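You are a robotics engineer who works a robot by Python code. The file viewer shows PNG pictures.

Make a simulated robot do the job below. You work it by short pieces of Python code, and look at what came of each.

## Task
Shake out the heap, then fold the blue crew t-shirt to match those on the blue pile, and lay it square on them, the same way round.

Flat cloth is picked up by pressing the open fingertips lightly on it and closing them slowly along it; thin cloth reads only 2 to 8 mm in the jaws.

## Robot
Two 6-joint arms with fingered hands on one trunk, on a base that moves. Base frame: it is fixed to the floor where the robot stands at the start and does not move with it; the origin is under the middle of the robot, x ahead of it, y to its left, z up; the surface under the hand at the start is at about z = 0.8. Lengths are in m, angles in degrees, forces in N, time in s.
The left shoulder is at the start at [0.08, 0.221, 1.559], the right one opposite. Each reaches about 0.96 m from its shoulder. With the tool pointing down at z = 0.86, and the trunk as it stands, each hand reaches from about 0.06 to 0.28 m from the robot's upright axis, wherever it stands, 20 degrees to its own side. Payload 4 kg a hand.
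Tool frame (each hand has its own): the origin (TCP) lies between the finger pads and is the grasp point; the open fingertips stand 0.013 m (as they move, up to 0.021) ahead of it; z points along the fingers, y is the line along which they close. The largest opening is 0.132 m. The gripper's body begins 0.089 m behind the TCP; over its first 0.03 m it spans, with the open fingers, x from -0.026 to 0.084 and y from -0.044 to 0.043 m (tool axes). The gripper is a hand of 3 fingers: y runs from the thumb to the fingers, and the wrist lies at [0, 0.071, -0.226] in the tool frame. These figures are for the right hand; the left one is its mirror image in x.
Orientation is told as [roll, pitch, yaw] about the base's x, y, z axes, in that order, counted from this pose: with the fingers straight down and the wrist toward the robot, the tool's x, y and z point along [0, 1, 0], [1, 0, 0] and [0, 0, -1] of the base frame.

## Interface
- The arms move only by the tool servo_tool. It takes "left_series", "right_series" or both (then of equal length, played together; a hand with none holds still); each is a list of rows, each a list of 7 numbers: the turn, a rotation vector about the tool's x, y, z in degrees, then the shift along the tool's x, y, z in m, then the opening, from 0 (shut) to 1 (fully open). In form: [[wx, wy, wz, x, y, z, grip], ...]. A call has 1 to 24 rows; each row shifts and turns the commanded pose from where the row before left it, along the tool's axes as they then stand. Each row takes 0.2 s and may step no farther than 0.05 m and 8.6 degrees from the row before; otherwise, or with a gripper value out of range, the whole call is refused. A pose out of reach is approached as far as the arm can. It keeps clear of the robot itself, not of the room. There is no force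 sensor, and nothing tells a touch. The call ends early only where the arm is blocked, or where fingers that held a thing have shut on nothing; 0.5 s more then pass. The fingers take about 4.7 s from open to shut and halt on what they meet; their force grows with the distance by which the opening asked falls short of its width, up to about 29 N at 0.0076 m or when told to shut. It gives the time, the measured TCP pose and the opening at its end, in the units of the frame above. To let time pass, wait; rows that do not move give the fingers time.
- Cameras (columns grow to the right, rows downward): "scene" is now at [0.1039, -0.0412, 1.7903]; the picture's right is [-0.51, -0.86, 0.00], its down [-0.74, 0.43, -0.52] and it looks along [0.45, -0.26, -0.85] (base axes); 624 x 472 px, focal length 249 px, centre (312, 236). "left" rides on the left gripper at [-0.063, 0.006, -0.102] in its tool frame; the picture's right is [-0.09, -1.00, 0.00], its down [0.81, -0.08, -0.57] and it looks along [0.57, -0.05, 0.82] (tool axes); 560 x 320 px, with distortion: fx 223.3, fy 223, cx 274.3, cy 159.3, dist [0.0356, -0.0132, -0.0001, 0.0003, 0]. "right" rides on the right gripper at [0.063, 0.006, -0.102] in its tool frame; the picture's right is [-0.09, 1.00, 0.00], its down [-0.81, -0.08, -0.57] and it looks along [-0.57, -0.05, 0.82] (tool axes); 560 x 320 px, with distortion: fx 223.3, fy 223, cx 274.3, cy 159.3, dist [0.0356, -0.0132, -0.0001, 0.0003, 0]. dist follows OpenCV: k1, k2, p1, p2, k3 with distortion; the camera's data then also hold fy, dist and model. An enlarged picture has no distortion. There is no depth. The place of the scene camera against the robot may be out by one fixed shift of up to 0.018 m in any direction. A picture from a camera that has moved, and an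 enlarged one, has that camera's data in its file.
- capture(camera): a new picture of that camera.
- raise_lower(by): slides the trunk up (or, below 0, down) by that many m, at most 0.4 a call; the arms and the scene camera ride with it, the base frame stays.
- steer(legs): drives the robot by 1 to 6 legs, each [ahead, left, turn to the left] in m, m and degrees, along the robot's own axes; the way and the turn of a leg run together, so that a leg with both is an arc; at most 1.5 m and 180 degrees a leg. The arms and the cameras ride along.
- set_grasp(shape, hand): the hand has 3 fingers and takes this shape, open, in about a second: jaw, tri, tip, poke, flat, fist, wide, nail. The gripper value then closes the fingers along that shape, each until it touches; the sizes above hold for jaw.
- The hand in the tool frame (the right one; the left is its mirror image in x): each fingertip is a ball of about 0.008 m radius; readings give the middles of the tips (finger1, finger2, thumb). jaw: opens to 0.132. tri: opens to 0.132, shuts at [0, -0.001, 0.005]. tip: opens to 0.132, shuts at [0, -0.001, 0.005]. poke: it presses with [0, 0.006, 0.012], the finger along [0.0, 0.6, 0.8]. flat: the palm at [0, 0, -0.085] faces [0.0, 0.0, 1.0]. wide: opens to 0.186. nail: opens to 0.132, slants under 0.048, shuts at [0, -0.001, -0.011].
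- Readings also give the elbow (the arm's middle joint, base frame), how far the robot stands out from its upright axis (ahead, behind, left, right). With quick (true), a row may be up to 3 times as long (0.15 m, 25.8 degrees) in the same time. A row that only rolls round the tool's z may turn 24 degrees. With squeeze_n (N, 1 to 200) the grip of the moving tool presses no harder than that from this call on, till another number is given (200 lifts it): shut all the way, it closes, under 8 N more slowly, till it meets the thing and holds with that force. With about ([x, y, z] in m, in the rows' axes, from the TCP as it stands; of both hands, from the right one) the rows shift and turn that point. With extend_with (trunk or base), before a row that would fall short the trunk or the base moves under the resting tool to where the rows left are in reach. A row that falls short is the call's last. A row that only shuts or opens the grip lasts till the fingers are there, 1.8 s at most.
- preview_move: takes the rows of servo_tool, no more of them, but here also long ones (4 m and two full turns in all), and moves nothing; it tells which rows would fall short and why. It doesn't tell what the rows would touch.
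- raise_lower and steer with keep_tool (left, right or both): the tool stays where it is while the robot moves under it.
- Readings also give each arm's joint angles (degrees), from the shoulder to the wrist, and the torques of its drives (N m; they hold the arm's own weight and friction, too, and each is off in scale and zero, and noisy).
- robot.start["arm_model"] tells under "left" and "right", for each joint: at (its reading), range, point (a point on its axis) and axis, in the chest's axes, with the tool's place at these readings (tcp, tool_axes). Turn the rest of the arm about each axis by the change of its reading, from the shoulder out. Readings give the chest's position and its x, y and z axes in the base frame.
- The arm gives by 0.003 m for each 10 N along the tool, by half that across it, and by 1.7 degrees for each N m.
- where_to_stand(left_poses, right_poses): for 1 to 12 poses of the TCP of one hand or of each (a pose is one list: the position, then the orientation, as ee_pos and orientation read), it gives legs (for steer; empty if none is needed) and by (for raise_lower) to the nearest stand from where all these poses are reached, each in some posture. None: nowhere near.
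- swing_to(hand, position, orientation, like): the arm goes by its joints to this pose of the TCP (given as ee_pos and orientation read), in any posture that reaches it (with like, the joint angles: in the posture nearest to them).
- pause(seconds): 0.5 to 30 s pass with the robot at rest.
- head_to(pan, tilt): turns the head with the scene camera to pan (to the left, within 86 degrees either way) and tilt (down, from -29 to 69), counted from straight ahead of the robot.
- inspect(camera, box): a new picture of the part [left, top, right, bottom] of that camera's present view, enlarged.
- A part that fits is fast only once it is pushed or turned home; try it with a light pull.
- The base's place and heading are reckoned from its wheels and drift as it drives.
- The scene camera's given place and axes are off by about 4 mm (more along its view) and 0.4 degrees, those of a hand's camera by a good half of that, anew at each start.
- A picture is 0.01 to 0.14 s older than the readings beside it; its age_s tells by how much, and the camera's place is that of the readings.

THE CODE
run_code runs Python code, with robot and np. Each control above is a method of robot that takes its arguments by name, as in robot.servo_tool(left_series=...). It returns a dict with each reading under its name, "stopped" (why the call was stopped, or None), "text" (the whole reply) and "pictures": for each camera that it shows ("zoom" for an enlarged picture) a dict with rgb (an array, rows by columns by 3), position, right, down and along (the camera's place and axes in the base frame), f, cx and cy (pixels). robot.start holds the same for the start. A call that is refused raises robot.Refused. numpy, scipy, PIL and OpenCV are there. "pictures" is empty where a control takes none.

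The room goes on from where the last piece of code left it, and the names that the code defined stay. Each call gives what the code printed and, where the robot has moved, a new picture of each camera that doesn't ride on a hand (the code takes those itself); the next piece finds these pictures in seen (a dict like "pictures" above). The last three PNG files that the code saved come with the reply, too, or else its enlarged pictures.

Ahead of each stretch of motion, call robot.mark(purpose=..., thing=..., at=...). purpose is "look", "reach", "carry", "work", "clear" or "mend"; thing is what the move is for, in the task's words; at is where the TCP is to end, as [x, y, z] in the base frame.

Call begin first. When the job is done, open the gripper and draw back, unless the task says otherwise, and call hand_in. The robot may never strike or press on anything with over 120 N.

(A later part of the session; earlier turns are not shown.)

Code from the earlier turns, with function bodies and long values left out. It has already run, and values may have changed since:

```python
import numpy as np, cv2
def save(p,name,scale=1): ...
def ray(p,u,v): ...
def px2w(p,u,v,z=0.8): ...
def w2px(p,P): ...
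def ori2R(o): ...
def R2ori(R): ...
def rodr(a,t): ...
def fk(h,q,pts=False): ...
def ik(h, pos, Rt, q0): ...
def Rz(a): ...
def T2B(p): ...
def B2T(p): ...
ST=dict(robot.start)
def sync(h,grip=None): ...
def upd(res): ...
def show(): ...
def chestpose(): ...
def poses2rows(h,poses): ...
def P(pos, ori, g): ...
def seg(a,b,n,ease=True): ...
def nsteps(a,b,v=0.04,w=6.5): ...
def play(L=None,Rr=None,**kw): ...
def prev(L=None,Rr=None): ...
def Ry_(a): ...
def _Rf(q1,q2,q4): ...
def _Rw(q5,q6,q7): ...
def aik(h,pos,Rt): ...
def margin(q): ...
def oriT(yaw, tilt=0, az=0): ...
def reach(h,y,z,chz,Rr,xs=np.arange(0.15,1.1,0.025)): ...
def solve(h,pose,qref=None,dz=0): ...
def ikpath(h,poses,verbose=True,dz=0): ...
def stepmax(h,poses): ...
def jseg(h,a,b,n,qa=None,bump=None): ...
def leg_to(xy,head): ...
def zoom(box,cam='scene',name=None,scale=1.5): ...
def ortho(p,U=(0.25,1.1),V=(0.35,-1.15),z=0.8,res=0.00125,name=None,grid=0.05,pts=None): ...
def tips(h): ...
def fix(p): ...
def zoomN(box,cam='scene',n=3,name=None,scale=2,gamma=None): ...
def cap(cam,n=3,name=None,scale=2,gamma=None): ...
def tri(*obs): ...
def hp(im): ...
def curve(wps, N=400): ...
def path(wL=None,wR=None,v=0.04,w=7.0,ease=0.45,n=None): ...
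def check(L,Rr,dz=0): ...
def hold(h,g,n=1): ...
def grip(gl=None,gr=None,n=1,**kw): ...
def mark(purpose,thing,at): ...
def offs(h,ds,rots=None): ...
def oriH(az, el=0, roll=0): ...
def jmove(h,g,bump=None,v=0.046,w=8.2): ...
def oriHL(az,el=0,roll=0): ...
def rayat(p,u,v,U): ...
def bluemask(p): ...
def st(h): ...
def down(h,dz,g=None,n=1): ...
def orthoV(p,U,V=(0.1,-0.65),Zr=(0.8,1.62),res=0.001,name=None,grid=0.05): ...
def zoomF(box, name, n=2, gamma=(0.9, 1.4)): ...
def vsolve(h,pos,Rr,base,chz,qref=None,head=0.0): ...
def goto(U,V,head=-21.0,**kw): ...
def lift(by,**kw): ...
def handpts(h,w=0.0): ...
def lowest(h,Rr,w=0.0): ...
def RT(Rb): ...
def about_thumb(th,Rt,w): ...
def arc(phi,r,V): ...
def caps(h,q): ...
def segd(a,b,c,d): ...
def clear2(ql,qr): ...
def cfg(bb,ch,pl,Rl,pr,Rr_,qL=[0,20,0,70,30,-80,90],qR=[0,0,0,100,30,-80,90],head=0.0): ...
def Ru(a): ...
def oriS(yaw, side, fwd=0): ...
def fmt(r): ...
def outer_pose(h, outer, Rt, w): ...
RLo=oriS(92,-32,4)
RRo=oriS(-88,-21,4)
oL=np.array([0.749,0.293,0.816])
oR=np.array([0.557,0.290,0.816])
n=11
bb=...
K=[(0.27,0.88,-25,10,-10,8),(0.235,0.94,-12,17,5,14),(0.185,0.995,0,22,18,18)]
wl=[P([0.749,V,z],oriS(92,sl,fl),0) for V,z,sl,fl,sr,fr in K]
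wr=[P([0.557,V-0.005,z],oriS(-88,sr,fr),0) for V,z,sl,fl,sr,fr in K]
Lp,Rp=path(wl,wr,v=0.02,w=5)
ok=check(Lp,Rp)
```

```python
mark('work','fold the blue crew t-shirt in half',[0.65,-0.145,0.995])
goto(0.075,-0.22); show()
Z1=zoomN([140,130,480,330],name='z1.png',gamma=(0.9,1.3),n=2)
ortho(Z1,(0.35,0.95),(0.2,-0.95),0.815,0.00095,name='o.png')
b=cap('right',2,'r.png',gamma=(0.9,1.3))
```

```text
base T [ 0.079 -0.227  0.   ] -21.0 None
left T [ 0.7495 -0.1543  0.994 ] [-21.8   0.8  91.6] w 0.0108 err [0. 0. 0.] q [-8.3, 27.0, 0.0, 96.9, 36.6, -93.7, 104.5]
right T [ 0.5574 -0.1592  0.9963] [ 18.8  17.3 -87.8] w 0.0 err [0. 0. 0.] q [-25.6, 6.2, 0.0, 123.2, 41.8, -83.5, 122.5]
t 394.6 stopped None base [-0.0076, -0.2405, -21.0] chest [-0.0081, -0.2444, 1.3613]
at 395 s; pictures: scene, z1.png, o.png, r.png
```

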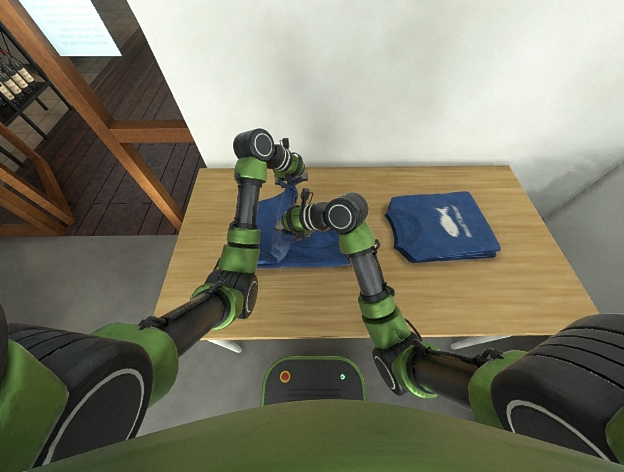

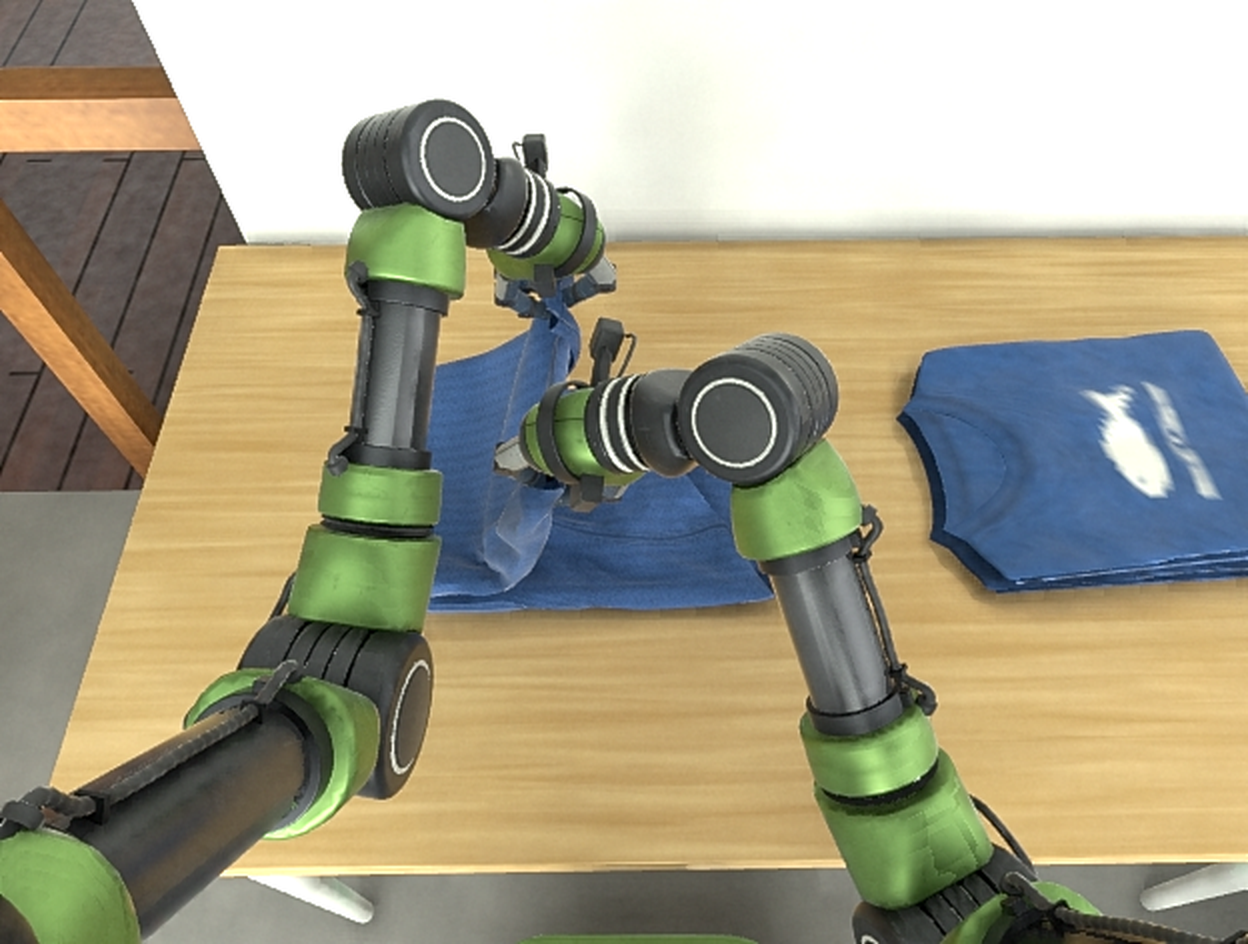

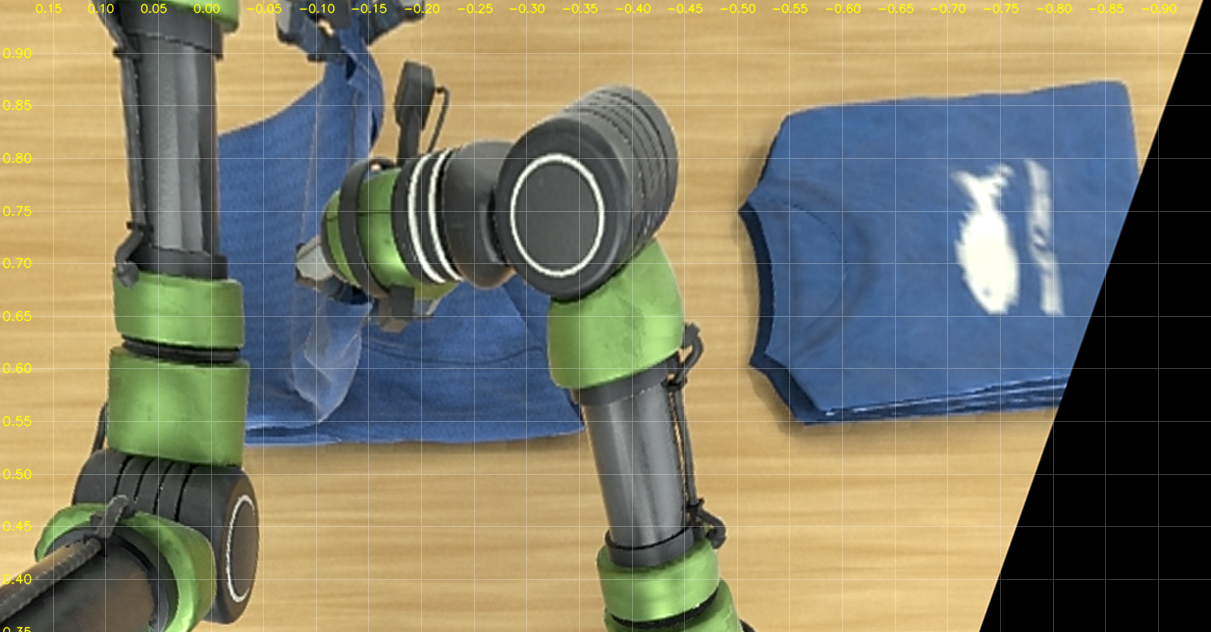

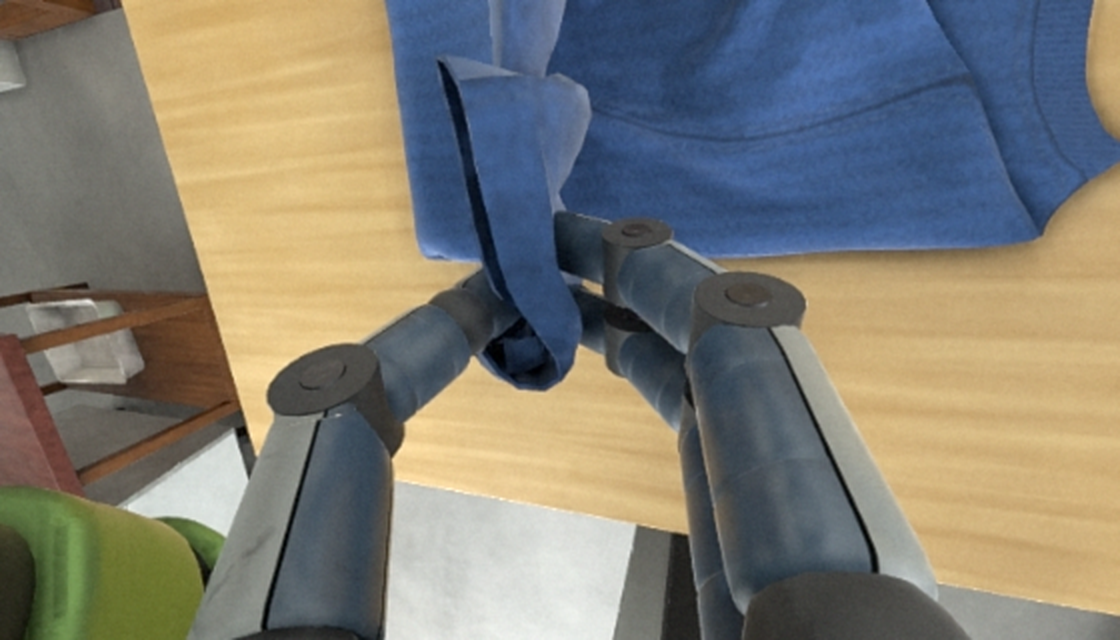

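```python
Zp=zoomN([378,185,508,272],name='zp.png',gamma=(0.8,1.5),n=4)
ortho(Zp,(0.50,0.90),(-0.48,-0.93),0.83,0.0004,name='o.png')
a=cap('left',2,'l.png',gamma=(0.9,1.3))
```

```text
at 395 s; pictures: zp.png, o.png, l.png
```

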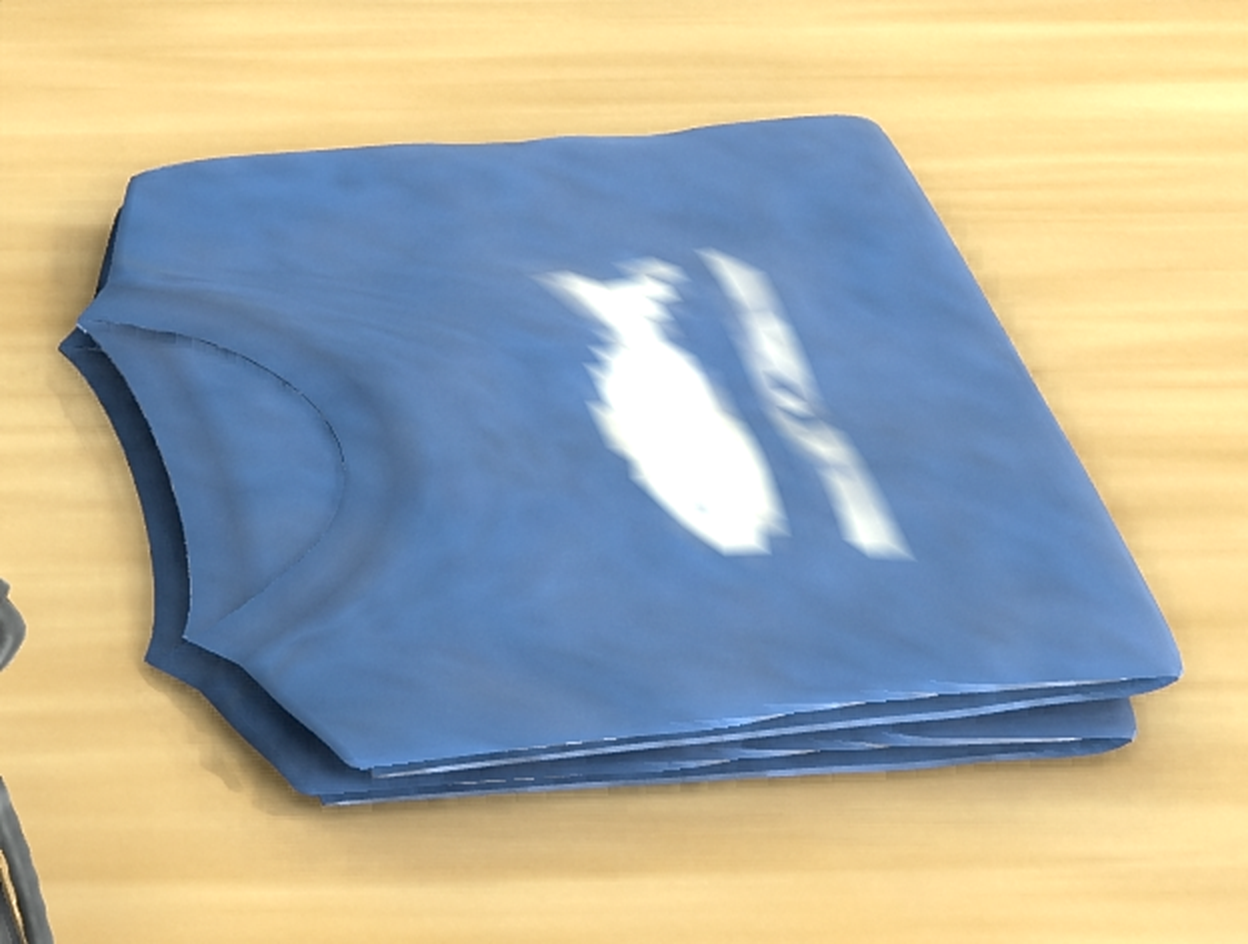

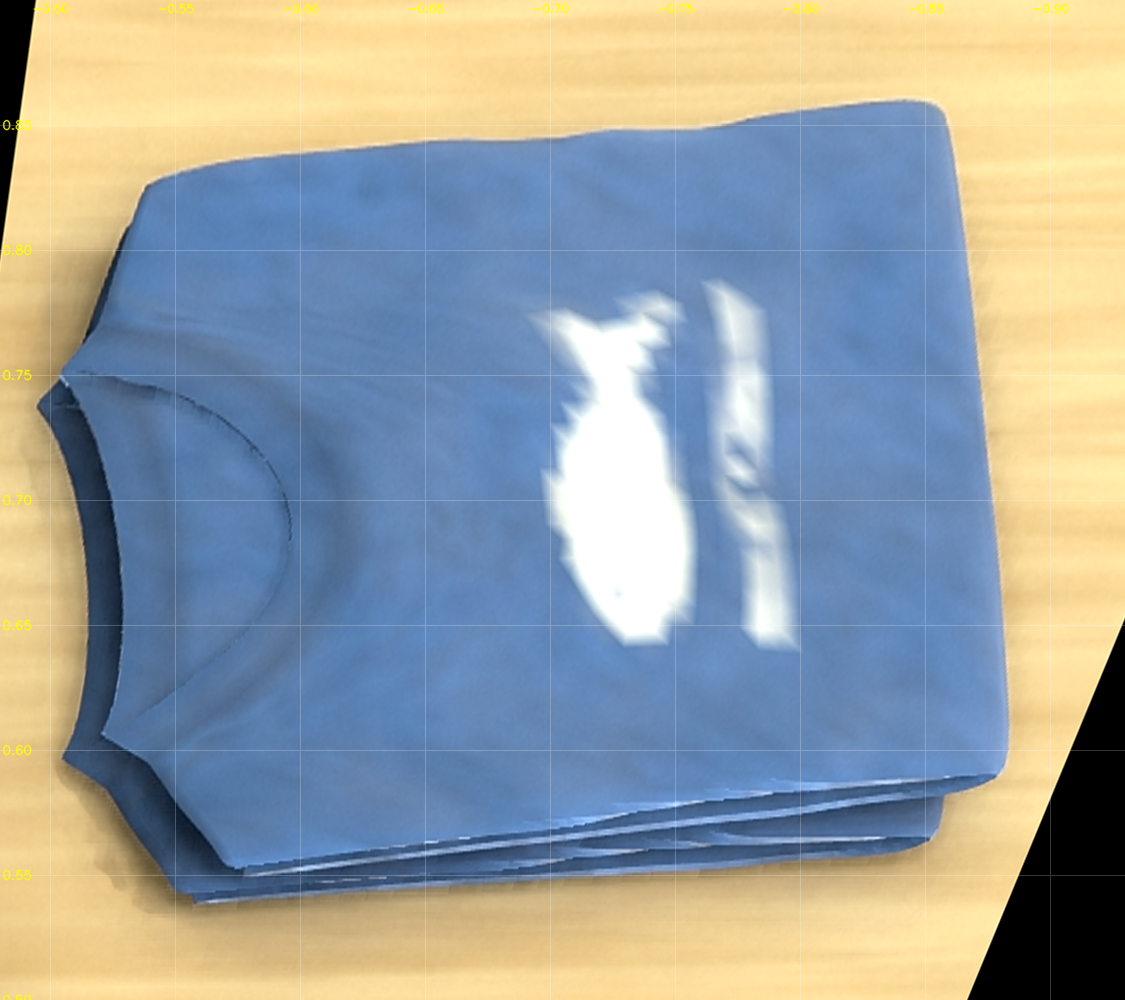

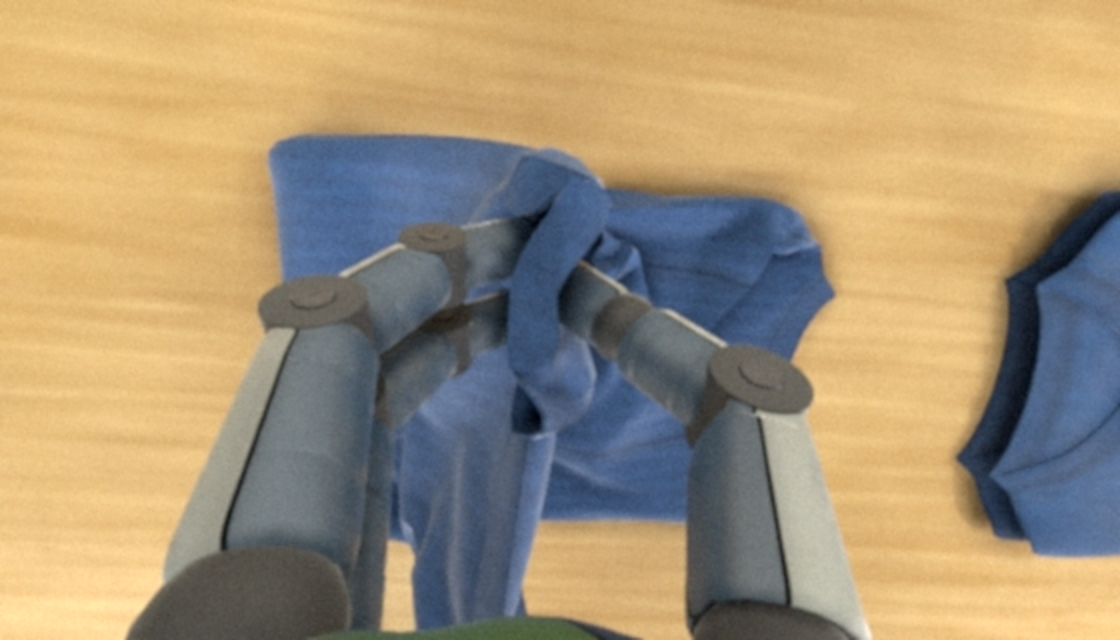

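```python
f=lambda p,u,v,z:B2T(px2w(p,u/2,v/2,z)).round(3)
print('L: fold far corner',f(a,270,150,0.82),'fold',f(a,283,275,0.82),'collar far tip',f(a,835,293,0.805),'shoulder far',f(a,795,208,0.812),'pile tip far top',f(a,1040,285,0.825),'pile tip near',f(a,995,477,0.825))
print('R: fold near corner',f(b,420,250,0.82),'fold',f(b,388,0,0.82),'shoulder near',f(b,1040,240,0.81),'collar near tip',f(b,1125,150,0.805), 'near rim',f(b,800,256,0.808))
ortho(a,(0.45,0.9),(0.15,-0.55),0.815,0.0006,name='o.png'); ortho(b,(0.45,0.9),(0.15,-0.55),0.815,0.0006,name='o2.png')
```

```text
L: fold far corner [0.787 0.008 0.82 ] fold [0.713 0.003 0.82 ] collar far tip [ 0.738 -0.369  0.805] shoulder far [ 0.792 -0.322  0.812] pile tip far top [ 0.76  -0.492  0.825] pile tip near [ 0.617 -0.511  0.825]
R: fold near corner [0.544 0.004 0.82 ] fold [0.703 0.002 0.82 ] shoulder near [ 0.546 -0.353  0.81 ] collar near tip [ 0.586 -0.378  0.805] near rim [ 0.538 -0.25   0.808]
at 395 s; pictures: o.png, o2.png
```

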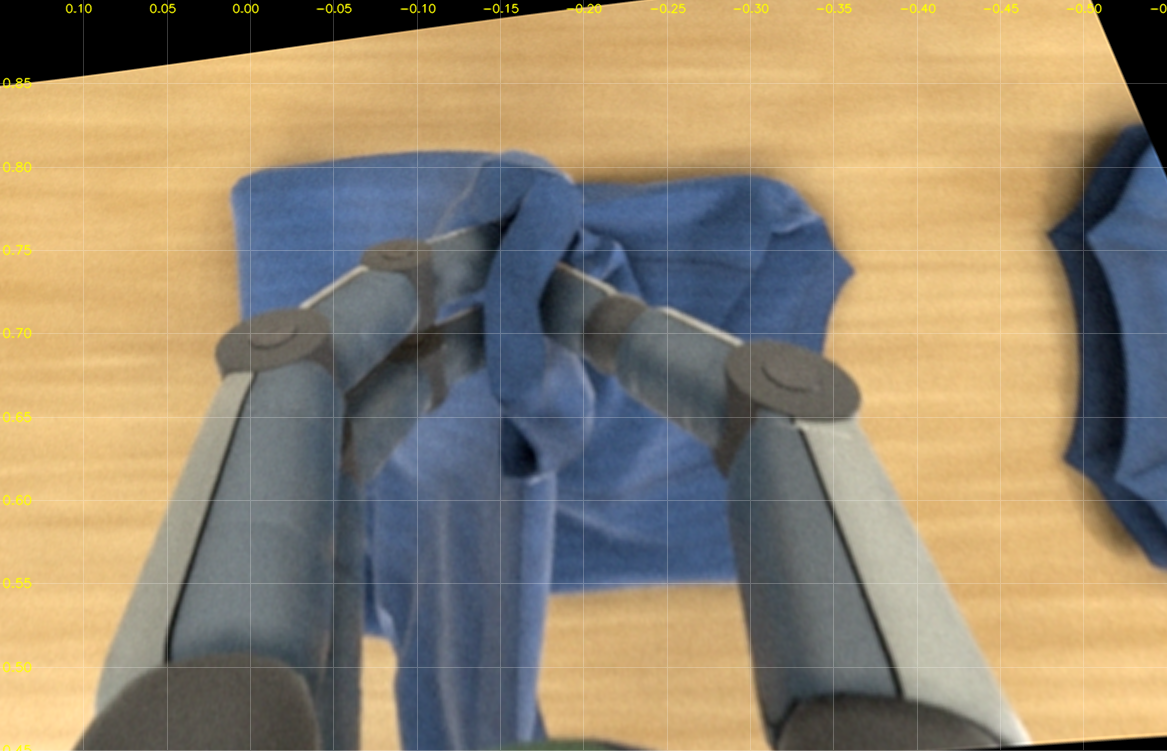

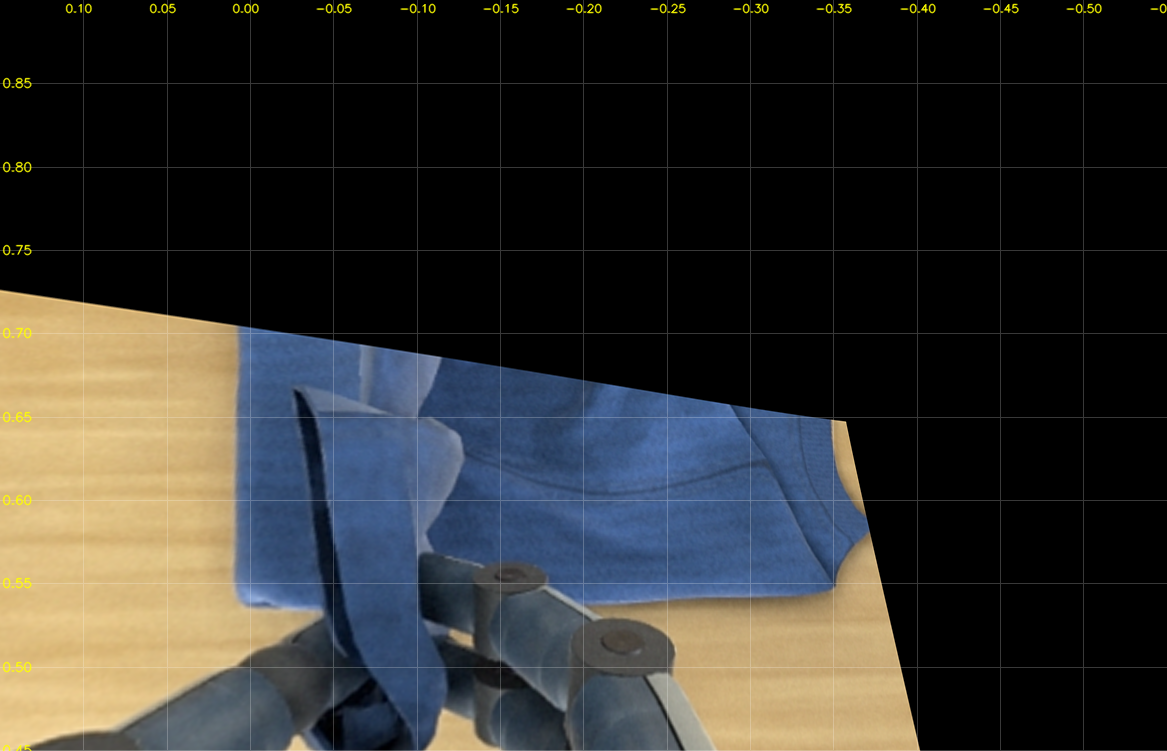

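```python
K=[(0.003,-0.225,0.985,12,22,24,18),(0.005,-0.268,0.94,20,20,30,16),(0.006,-0.29,0.885,24,17,33,15)]
wl=[P([0.749+dU,V,z],oriS(92,sl,fl),0) for dU,V,z,sl,fl,sr,fr in K]
wr=[P([0.557+dU,V-0.005,z],oriS(-88,sr,fr),0) for dU,V,z,sl,fl,sr,fr in K]
Lp,Rp=path(wl,wr,v=0.018,w=5)
ok=check(Lp,Rp); prev(Lp,Rp)
if ok:
    mark('work','fold the blue crew t-shirt in half',[0.66,-0.292,0.885])
    play(Lp,Rp); show()
    Z1=zoomN([200,150,440,300],name='z1.png',gamma=(0.9,1.3),n=2)
    a=cap('left',2,'l.png',gamma=(0.9,1.3)); b=cap('right',2,'r.png',gamma=(0.9,1.3))
```

```text
left margins [22, 23, 23, 24, 24, 25, 27, 29, 30, 33, 35, 37, 38] maxjump 4.5 end q [-30.  40.   0.  59.   8. -77. 112.]
  n 13 step (np.float64(3.2), np.float64(0.017))
right margins [24, 23, 23, 23, 23, 24, 26, 28, 28, 28, 28, 28, 28] maxjump 3.7 end q [  4.  -4.   0. 108.  73. -87.  91.]
  n 13 step (np.float64(1.8), np.float64(0.017))
every row is in reach
left fingertips at the last pose, as now bent (base frame): [[0.616, -0.536, 0.89], [0.595, -0.527, 0.882], [0.599, -0.547, 0.881]]
right fingertips at the last pose, as now bent (base frame): [[0.431, -0.484, 0.88], [0.41, -0.474, 0.874], [0.425, -0.466, 0.887]]
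left T [ 0.7549 -0.2887  0.8856] [-18.1 -23.3  92.1] w 0.0085 err [0.4 1.2 0.6] q [-29.8, 38.5, 0.0, 61.3, 7.7, -78.4, 112.0]
right T [ 0.5626 -0.2937  0.8849] [ 16.5  32.2 -87.6] w 0.0 err [ 0.1  1.4 -0.1] q [3.3, -4.8, 0.0, 109.0, 72.4, -86.9, 91.1]
t 398.7 stopped None base [-0.0077, -0.2404, -21.0] chest [-0.0083, -0.2445, 1.3613]
at 399 s; pictures: scene, z1.png, l.png, r.png
```

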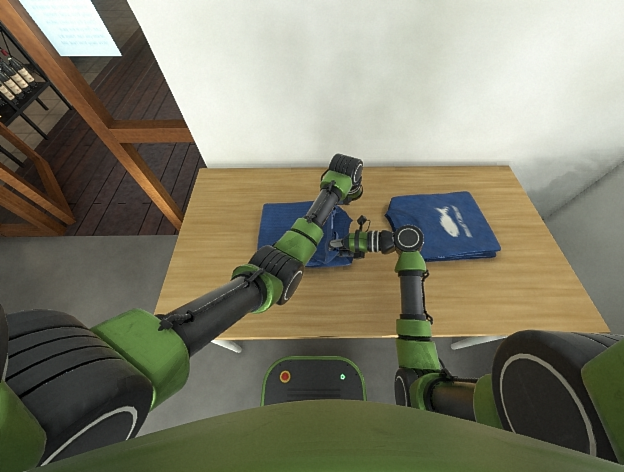

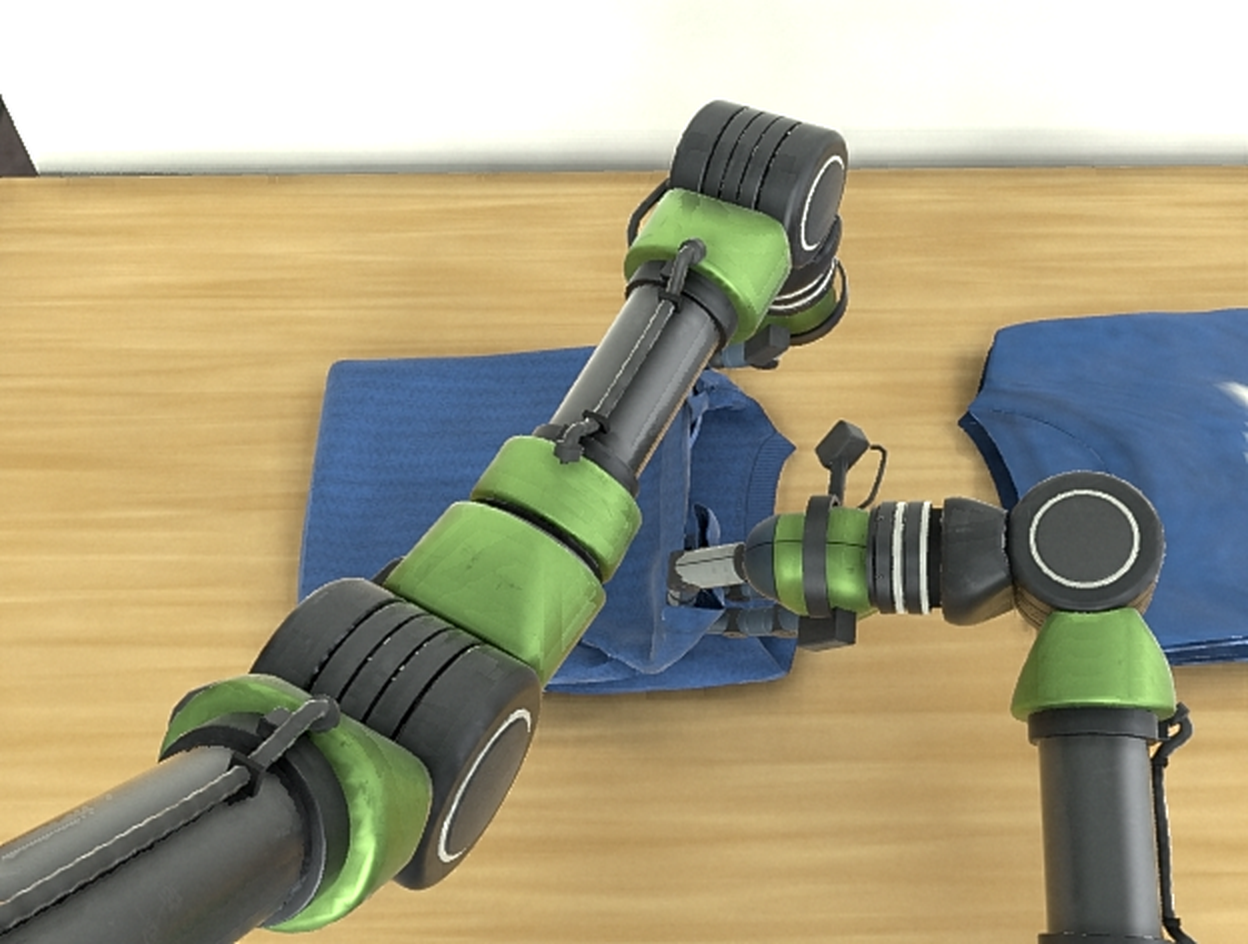

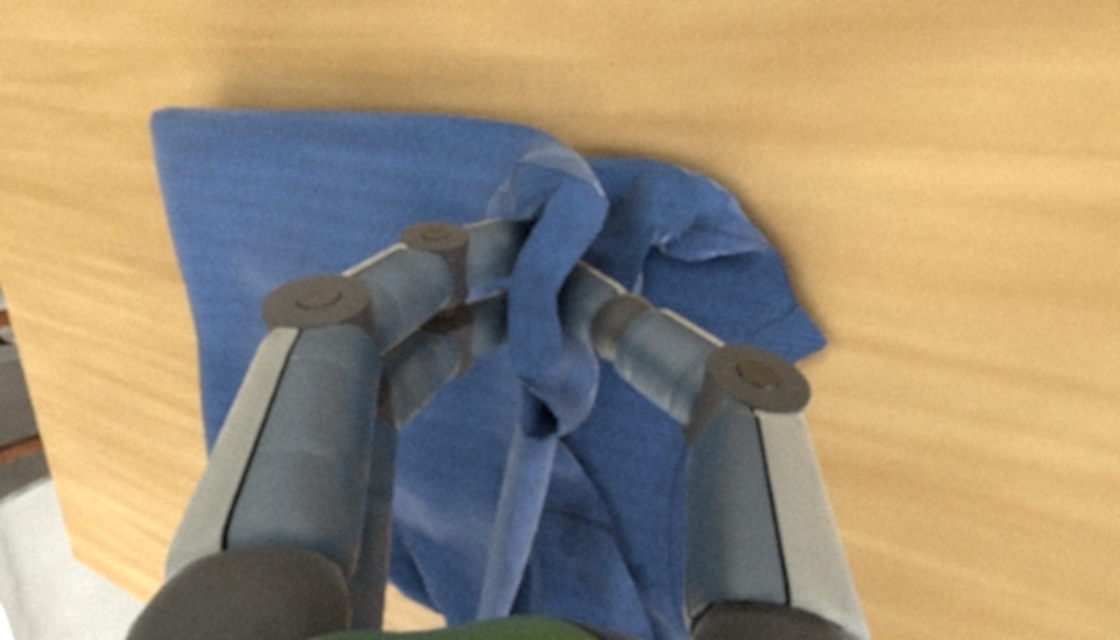

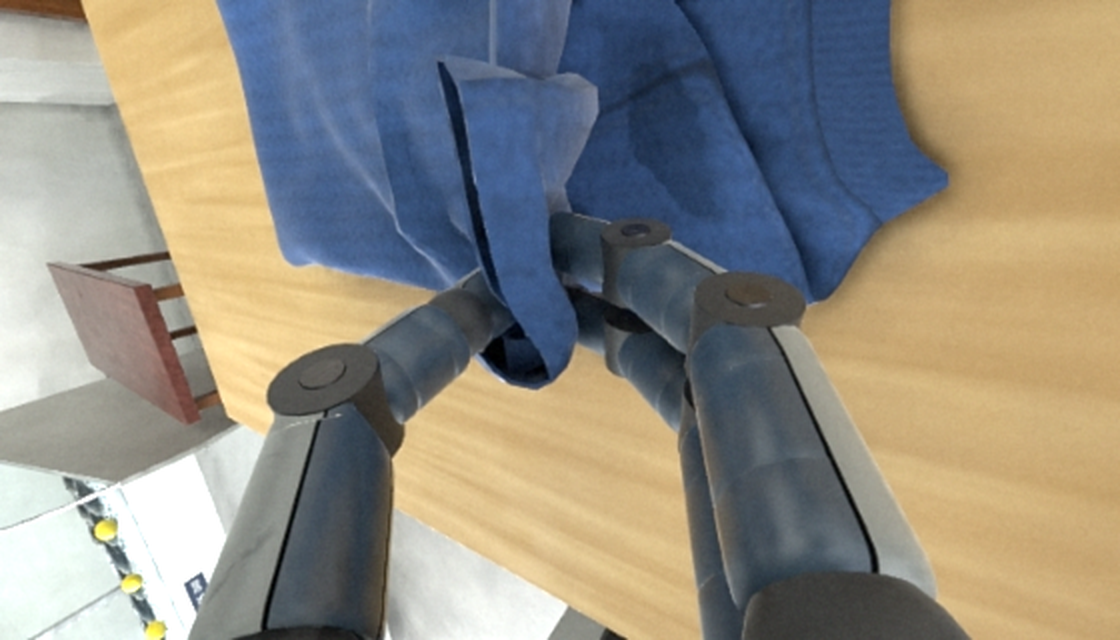

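```python
ortho(Z1,(0.45,0.9),(0.1,-0.5),0.818,0.0005,name='o.png')
print('fold far',tri((a,155/2,115/2),(Z1,333/2,365/2)), 'collar far tip',tri((a,826/2,342/2),(Z1,796/2,448/2)))
print('near shoulder',tri((b,815/2,301/2),(Z1,790/2,675/2)))
print('R near tip',f(b,948,180,0.803),f(b,948,180,0.808),'shoulder',f(b,815,301,0.803),f(b,815,301,0.81),'fold',f(b,283,255,0.818),f(b,218,0,0.818))
a2=zoomN([300,60,440,200],cam='left',n=4,name='l.png',gamma=(0.8,1.5)); b2=zoomN([340,20,500,180],cam='right',n=4,name='r.png',gamma=(0.8,1.5))
```

```text
fold far (array([ 0.7902, -0.0337,  0.829 ]), [0.0022, 0.0022]) collar far tip (array([ 0.7362, -0.3772,  0.8002]), [0.0035, 0.0035])
near shoulder (array([ 0.5463, -0.355 ,  0.8098]), [0.0041, 0.0041])
R near tip [ 0.585 -0.378  0.803] [ 0.586 -0.378  0.808] shoulder [ 0.545 -0.351  0.803] [ 0.548 -0.351  0.81 ] fold [ 0.541 -0.015  0.818] [ 0.697 -0.019  0.818]
at 399 s; pictures: o.png, l.png, r.png
```

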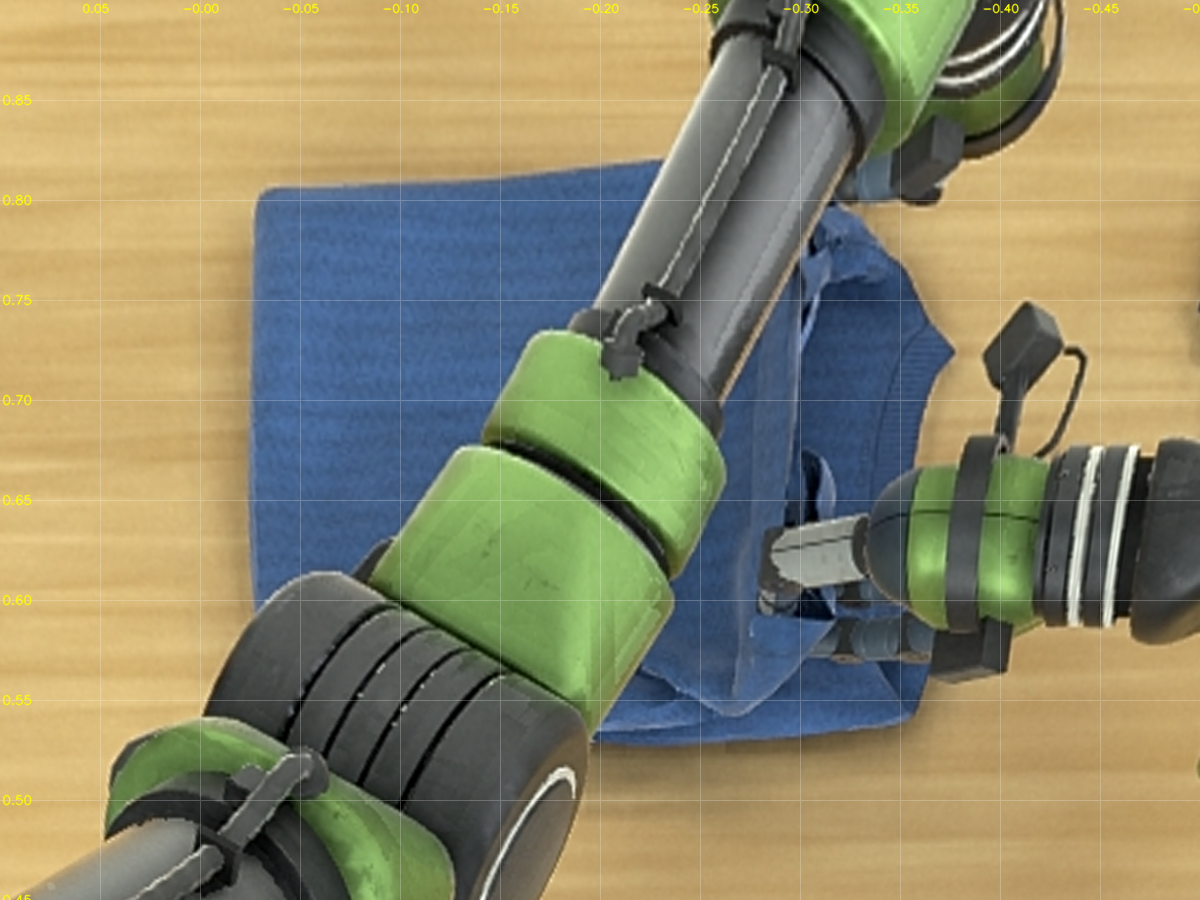

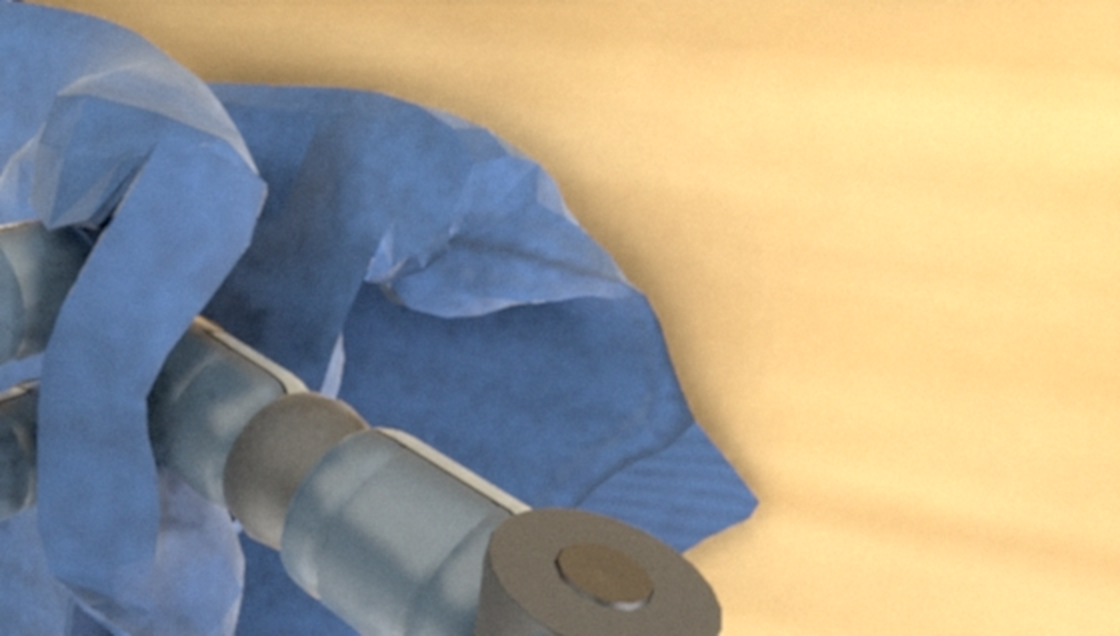

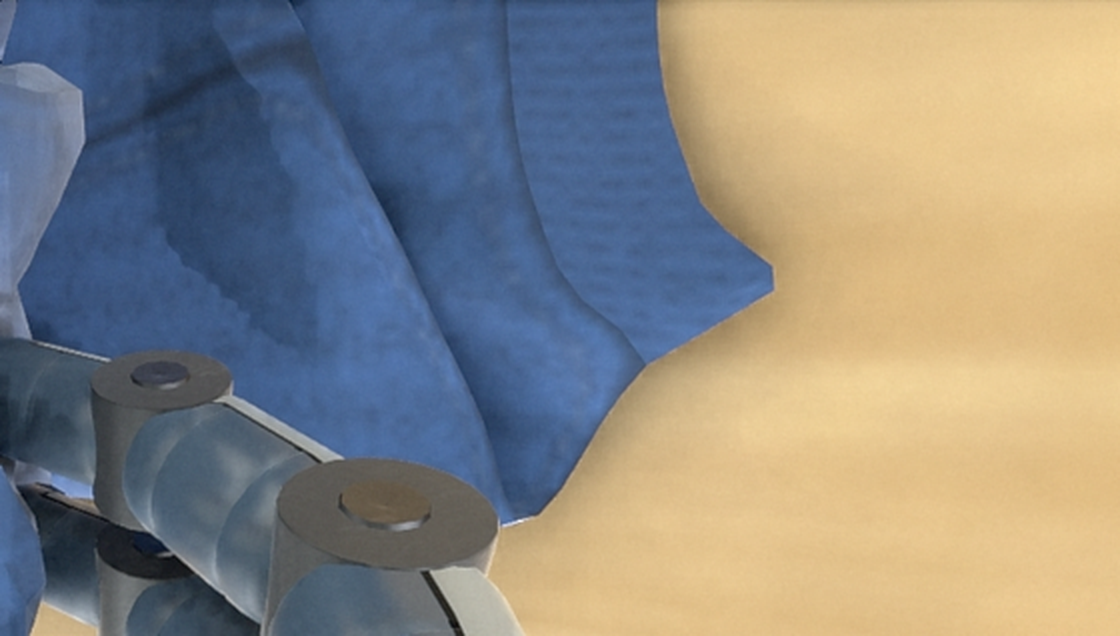

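```python
def two_ball(h,inner,outer,fwd,closed=False,innerleft=True):
    # inner: ball on the +V side, outer: ball on the -V side (left hand: fingers/thumb, right hand: thumb/fingers)
    inner=np.array(inner,float); outer=np.array(outer,float)
    th,fi=(outer,inner) if h=='left' else (inner,outer)
    y=fi-th; d=np.linalg.norm(y); y/=d
    z0=np.array([np.sin(np.radians(fwd)),0,-np.cos(np.radians(fwd))]); z=z0-(z0@y)*y; z/=np.linalg.norm(z); x=np.cross(y,z)
    Rt=np.c_[x,y,z]; w=max(d-0.0168,0)
    return (th+fi)/2-0.0045*z+0.0004*y,Rt,(0 if closed else w/0.132)
bb=(0.079,-0.227)
dirL=np.array([np.cos(np.radians(-66)),np.sin(np.radians(-66)),0]); dirR=np.array([np.cos(np.radians(-94)),np.sin(np.radians(-94)),0])
iL=np.array([0.757,-0.308,0.825]); iR=np.array([0.562,-0.314,0.823])
def ob(i,d,hd,z): return np.array([*(i+d*hd)[:2],z])
for ch in(1.361,1.32):
 for fw in(6,12,18):
  for hd,z in((0.062,0.826),(0.062,0.8115),(0.018,0.8125)):
    l=two_ball('left',iL,ob(iL,dirL,hd,z),fw); r=two_ball('right',iR,ob(iR,dirR,hd+0.004*(hd>0.03),z),3)
    print(ch,fw,hd,z,fmt(cfg(bb,ch,l[0],l[1],r[0],r[1],qL=ST['left_joint angles'],qR=ST['right_joint angles'])))
```

```text
1.361 6 0.062 0.826 (40, 19, 0.051, 'wrist', 'cam', 43, 106)
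1.361 6 0.062 0.8115 ('far 0.731', ([1, 0, 0, 103, 50, -94, 100], 20))
1.361 6 0.018 0.8125 ('far 0.786', ([8, 0, 0, 96, 71, -93, 91], 22))
1.361 12 0.062 0.826 (42, 19, 0.036, 'wrist', 'cam', 49, 106)
1.361 12 0.062 0.8115 (16, 20, 0.059, 'wrist', 'cam', 19, 103)
1.361 12 0.018 0.8125 ('far 0.771', ([8, 0, 0, 96, 71, -93, 91], 22))
1.361 18 0.062 0.826 (41, 19, 0.014, 'wrist', 'cam', 53, 106)
1.361 18 0.062 0.8115 (30, 20, 0.041, 'wrist', 'cam', 33, 103)
1.361 18 0.018 0.8125 ('far 0.757', ([8, 0, 0, 96, 71, -93, 91], 22))
1.32 6 0.062 0.826 (40, 13, 0.054, 'fore', 'wrist', 52, 111)
1.32 6 0.062 0.8115 (24, 16, 0.068, 'wrist', 'cam', 27, 109)
1.32 6 0.018 0.8125 ('far 0.770', ([8, 0, 0, 102, 71, -95, 98], 20))
1.32 12 0.062 0.826 (39, 13, 0.044, 'fore', 'wrist', 57, 111)
1.32 12 0.062 0.8115 (35, 16, 0.058, 'fore', 'wrist', 38, 109)
1.32 12 0.018 0.8125 ('far 0.755', ([8, 0, 0, 102, 71, -95, 98], 20))
1.32 18 0.062 0.826 (38, 13, 0.024, 'fore', 'wrist', 61, 111)
1.32 18 0.062 0.8115 (35, 16, 0.039, 'wrist', 'cam', 45, 109)
1.32 18 0.018 0.8125 ('far 0.740', ([8, 0, 0, 102, 71, -95, 98], 20))
at 399 s; pictures: none, as the robot has not moved
```

```python
for bb in[(0.079,-0.227),(0.13,-0.25),(0.15,-0.25),(0.13,-0.29),(0.15,-0.29),(0.17,-0.27),(0.11,-0.31)]:
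 for ch in(1.361,):
  out=[]
  for hd,z in((0.062,0.826),(0.062,0.8115),(0.018,0.8135)):
    l=two_ball('left',iL,ob(iL,dirL,hd,z),10); r=two_ball('right',iR,ob(iR,dirR,hd+0.004*(hd>0.03),z),3)
    o=fmt(cfg(bb,ch,l[0],l[1],r[0],r[1],qL=ST['left_joint angles'],qR=ST['right_joint angles'])); out.append(o if len(o)>2 else o[0] if isinstance(o[0],str) else o[1])
  print(bb,ch,out)
```

```text
(0.079, -0.227) 1.361 [(43, 19, 0.044, 'wrist', 'cam', 47, 106), 'far 0.724', 'far 0.769']
(0.13, -0.25) 1.361 [(38, 21, 0.041, 'fore', 'wrist', 68, 114), (34, 23, 0.062, 'wrist', 'cam', 54, 111), (19, 25, 0.076, 'body', 'cam', 22, 105)]
(0.15, -0.25) 1.361 [(37, 21, 0.036, 'wrist', 'cam', 73, 117), (32, 23, 0.058, 'fore', 'wrist', 60, 114), (28, 25, 0.074, 'body', 'cam', 37, 108)]
(0.13, -0.29) 1.361 [(42, 24, 0.041, 'fore', 'wrist', 73, 112), (37, 28, 0.054, 'fore', 'wrist', 61, 111), (33, 31, 0.07, 'body', 'cam', 40, 105)]
(0.15, -0.29) 1.361 [(40, 25, 0.039, 'fore', 'wrist', 77, 115), (35, 28, 0.05, 'fore', 'wrist', 67, 114), (32, 31, 0.068, 'body', 'cam', 49, 108)]
(0.17, -0.27) 1.361 [(37, 24, 0.044, 'fore', 'wrist', 80, 119), (32, 26, 0.05, 'wrist', 'cam', 69, 117), (29, 28, 0.065, 'fore', 'wrist', 51, 111)]
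(0.11, -0.31) 1.361 [(45, 26, 0.027, 'fore', 'wrist', 69, 108), (40, 30, 0.051, 'fore', 'wrist', 58, 107), (33, 34, 0.06, 'wrist', 'cam', 36, 102)]
at 399 s; pictures: none, as the robot has not moved
```

```python
mark('work','fold the blue crew t-shirt in half',[0.66,-0.292,0.885])
goto(0.132,-0.29,keep_tool='both'); show()
a=cap('left',2,'l.png',gamma=(0.9,1.3)); b=cap('right',2,'r.png',gamma=(0.9,1.3))
```

```text
base T [ 0.134 -0.295  0.   ] -21.1 None
left T [ 0.7558 -0.2895  0.8852] [-18.  -23.3  92.1] w 0.0085 err [0. 0. 0.] q [-26.7, 25.3, 0.0, 83.3, 8.7, -87.5, 110.4]
right T [ 0.5643 -0.2945  0.8854] [ 16.3  32.7 -87.8] w 0.0 err [0. 0. 0.] q [-8.0, -12.4, 0.0, 116.0, 69.7, -76.3, 94.3]
t 401.4 stopped None base [0.019, -0.3231, -21.1] chest [0.0189, -0.3225, 1.3613]
at 401 s; pictures: scene, l.png, r.png
```

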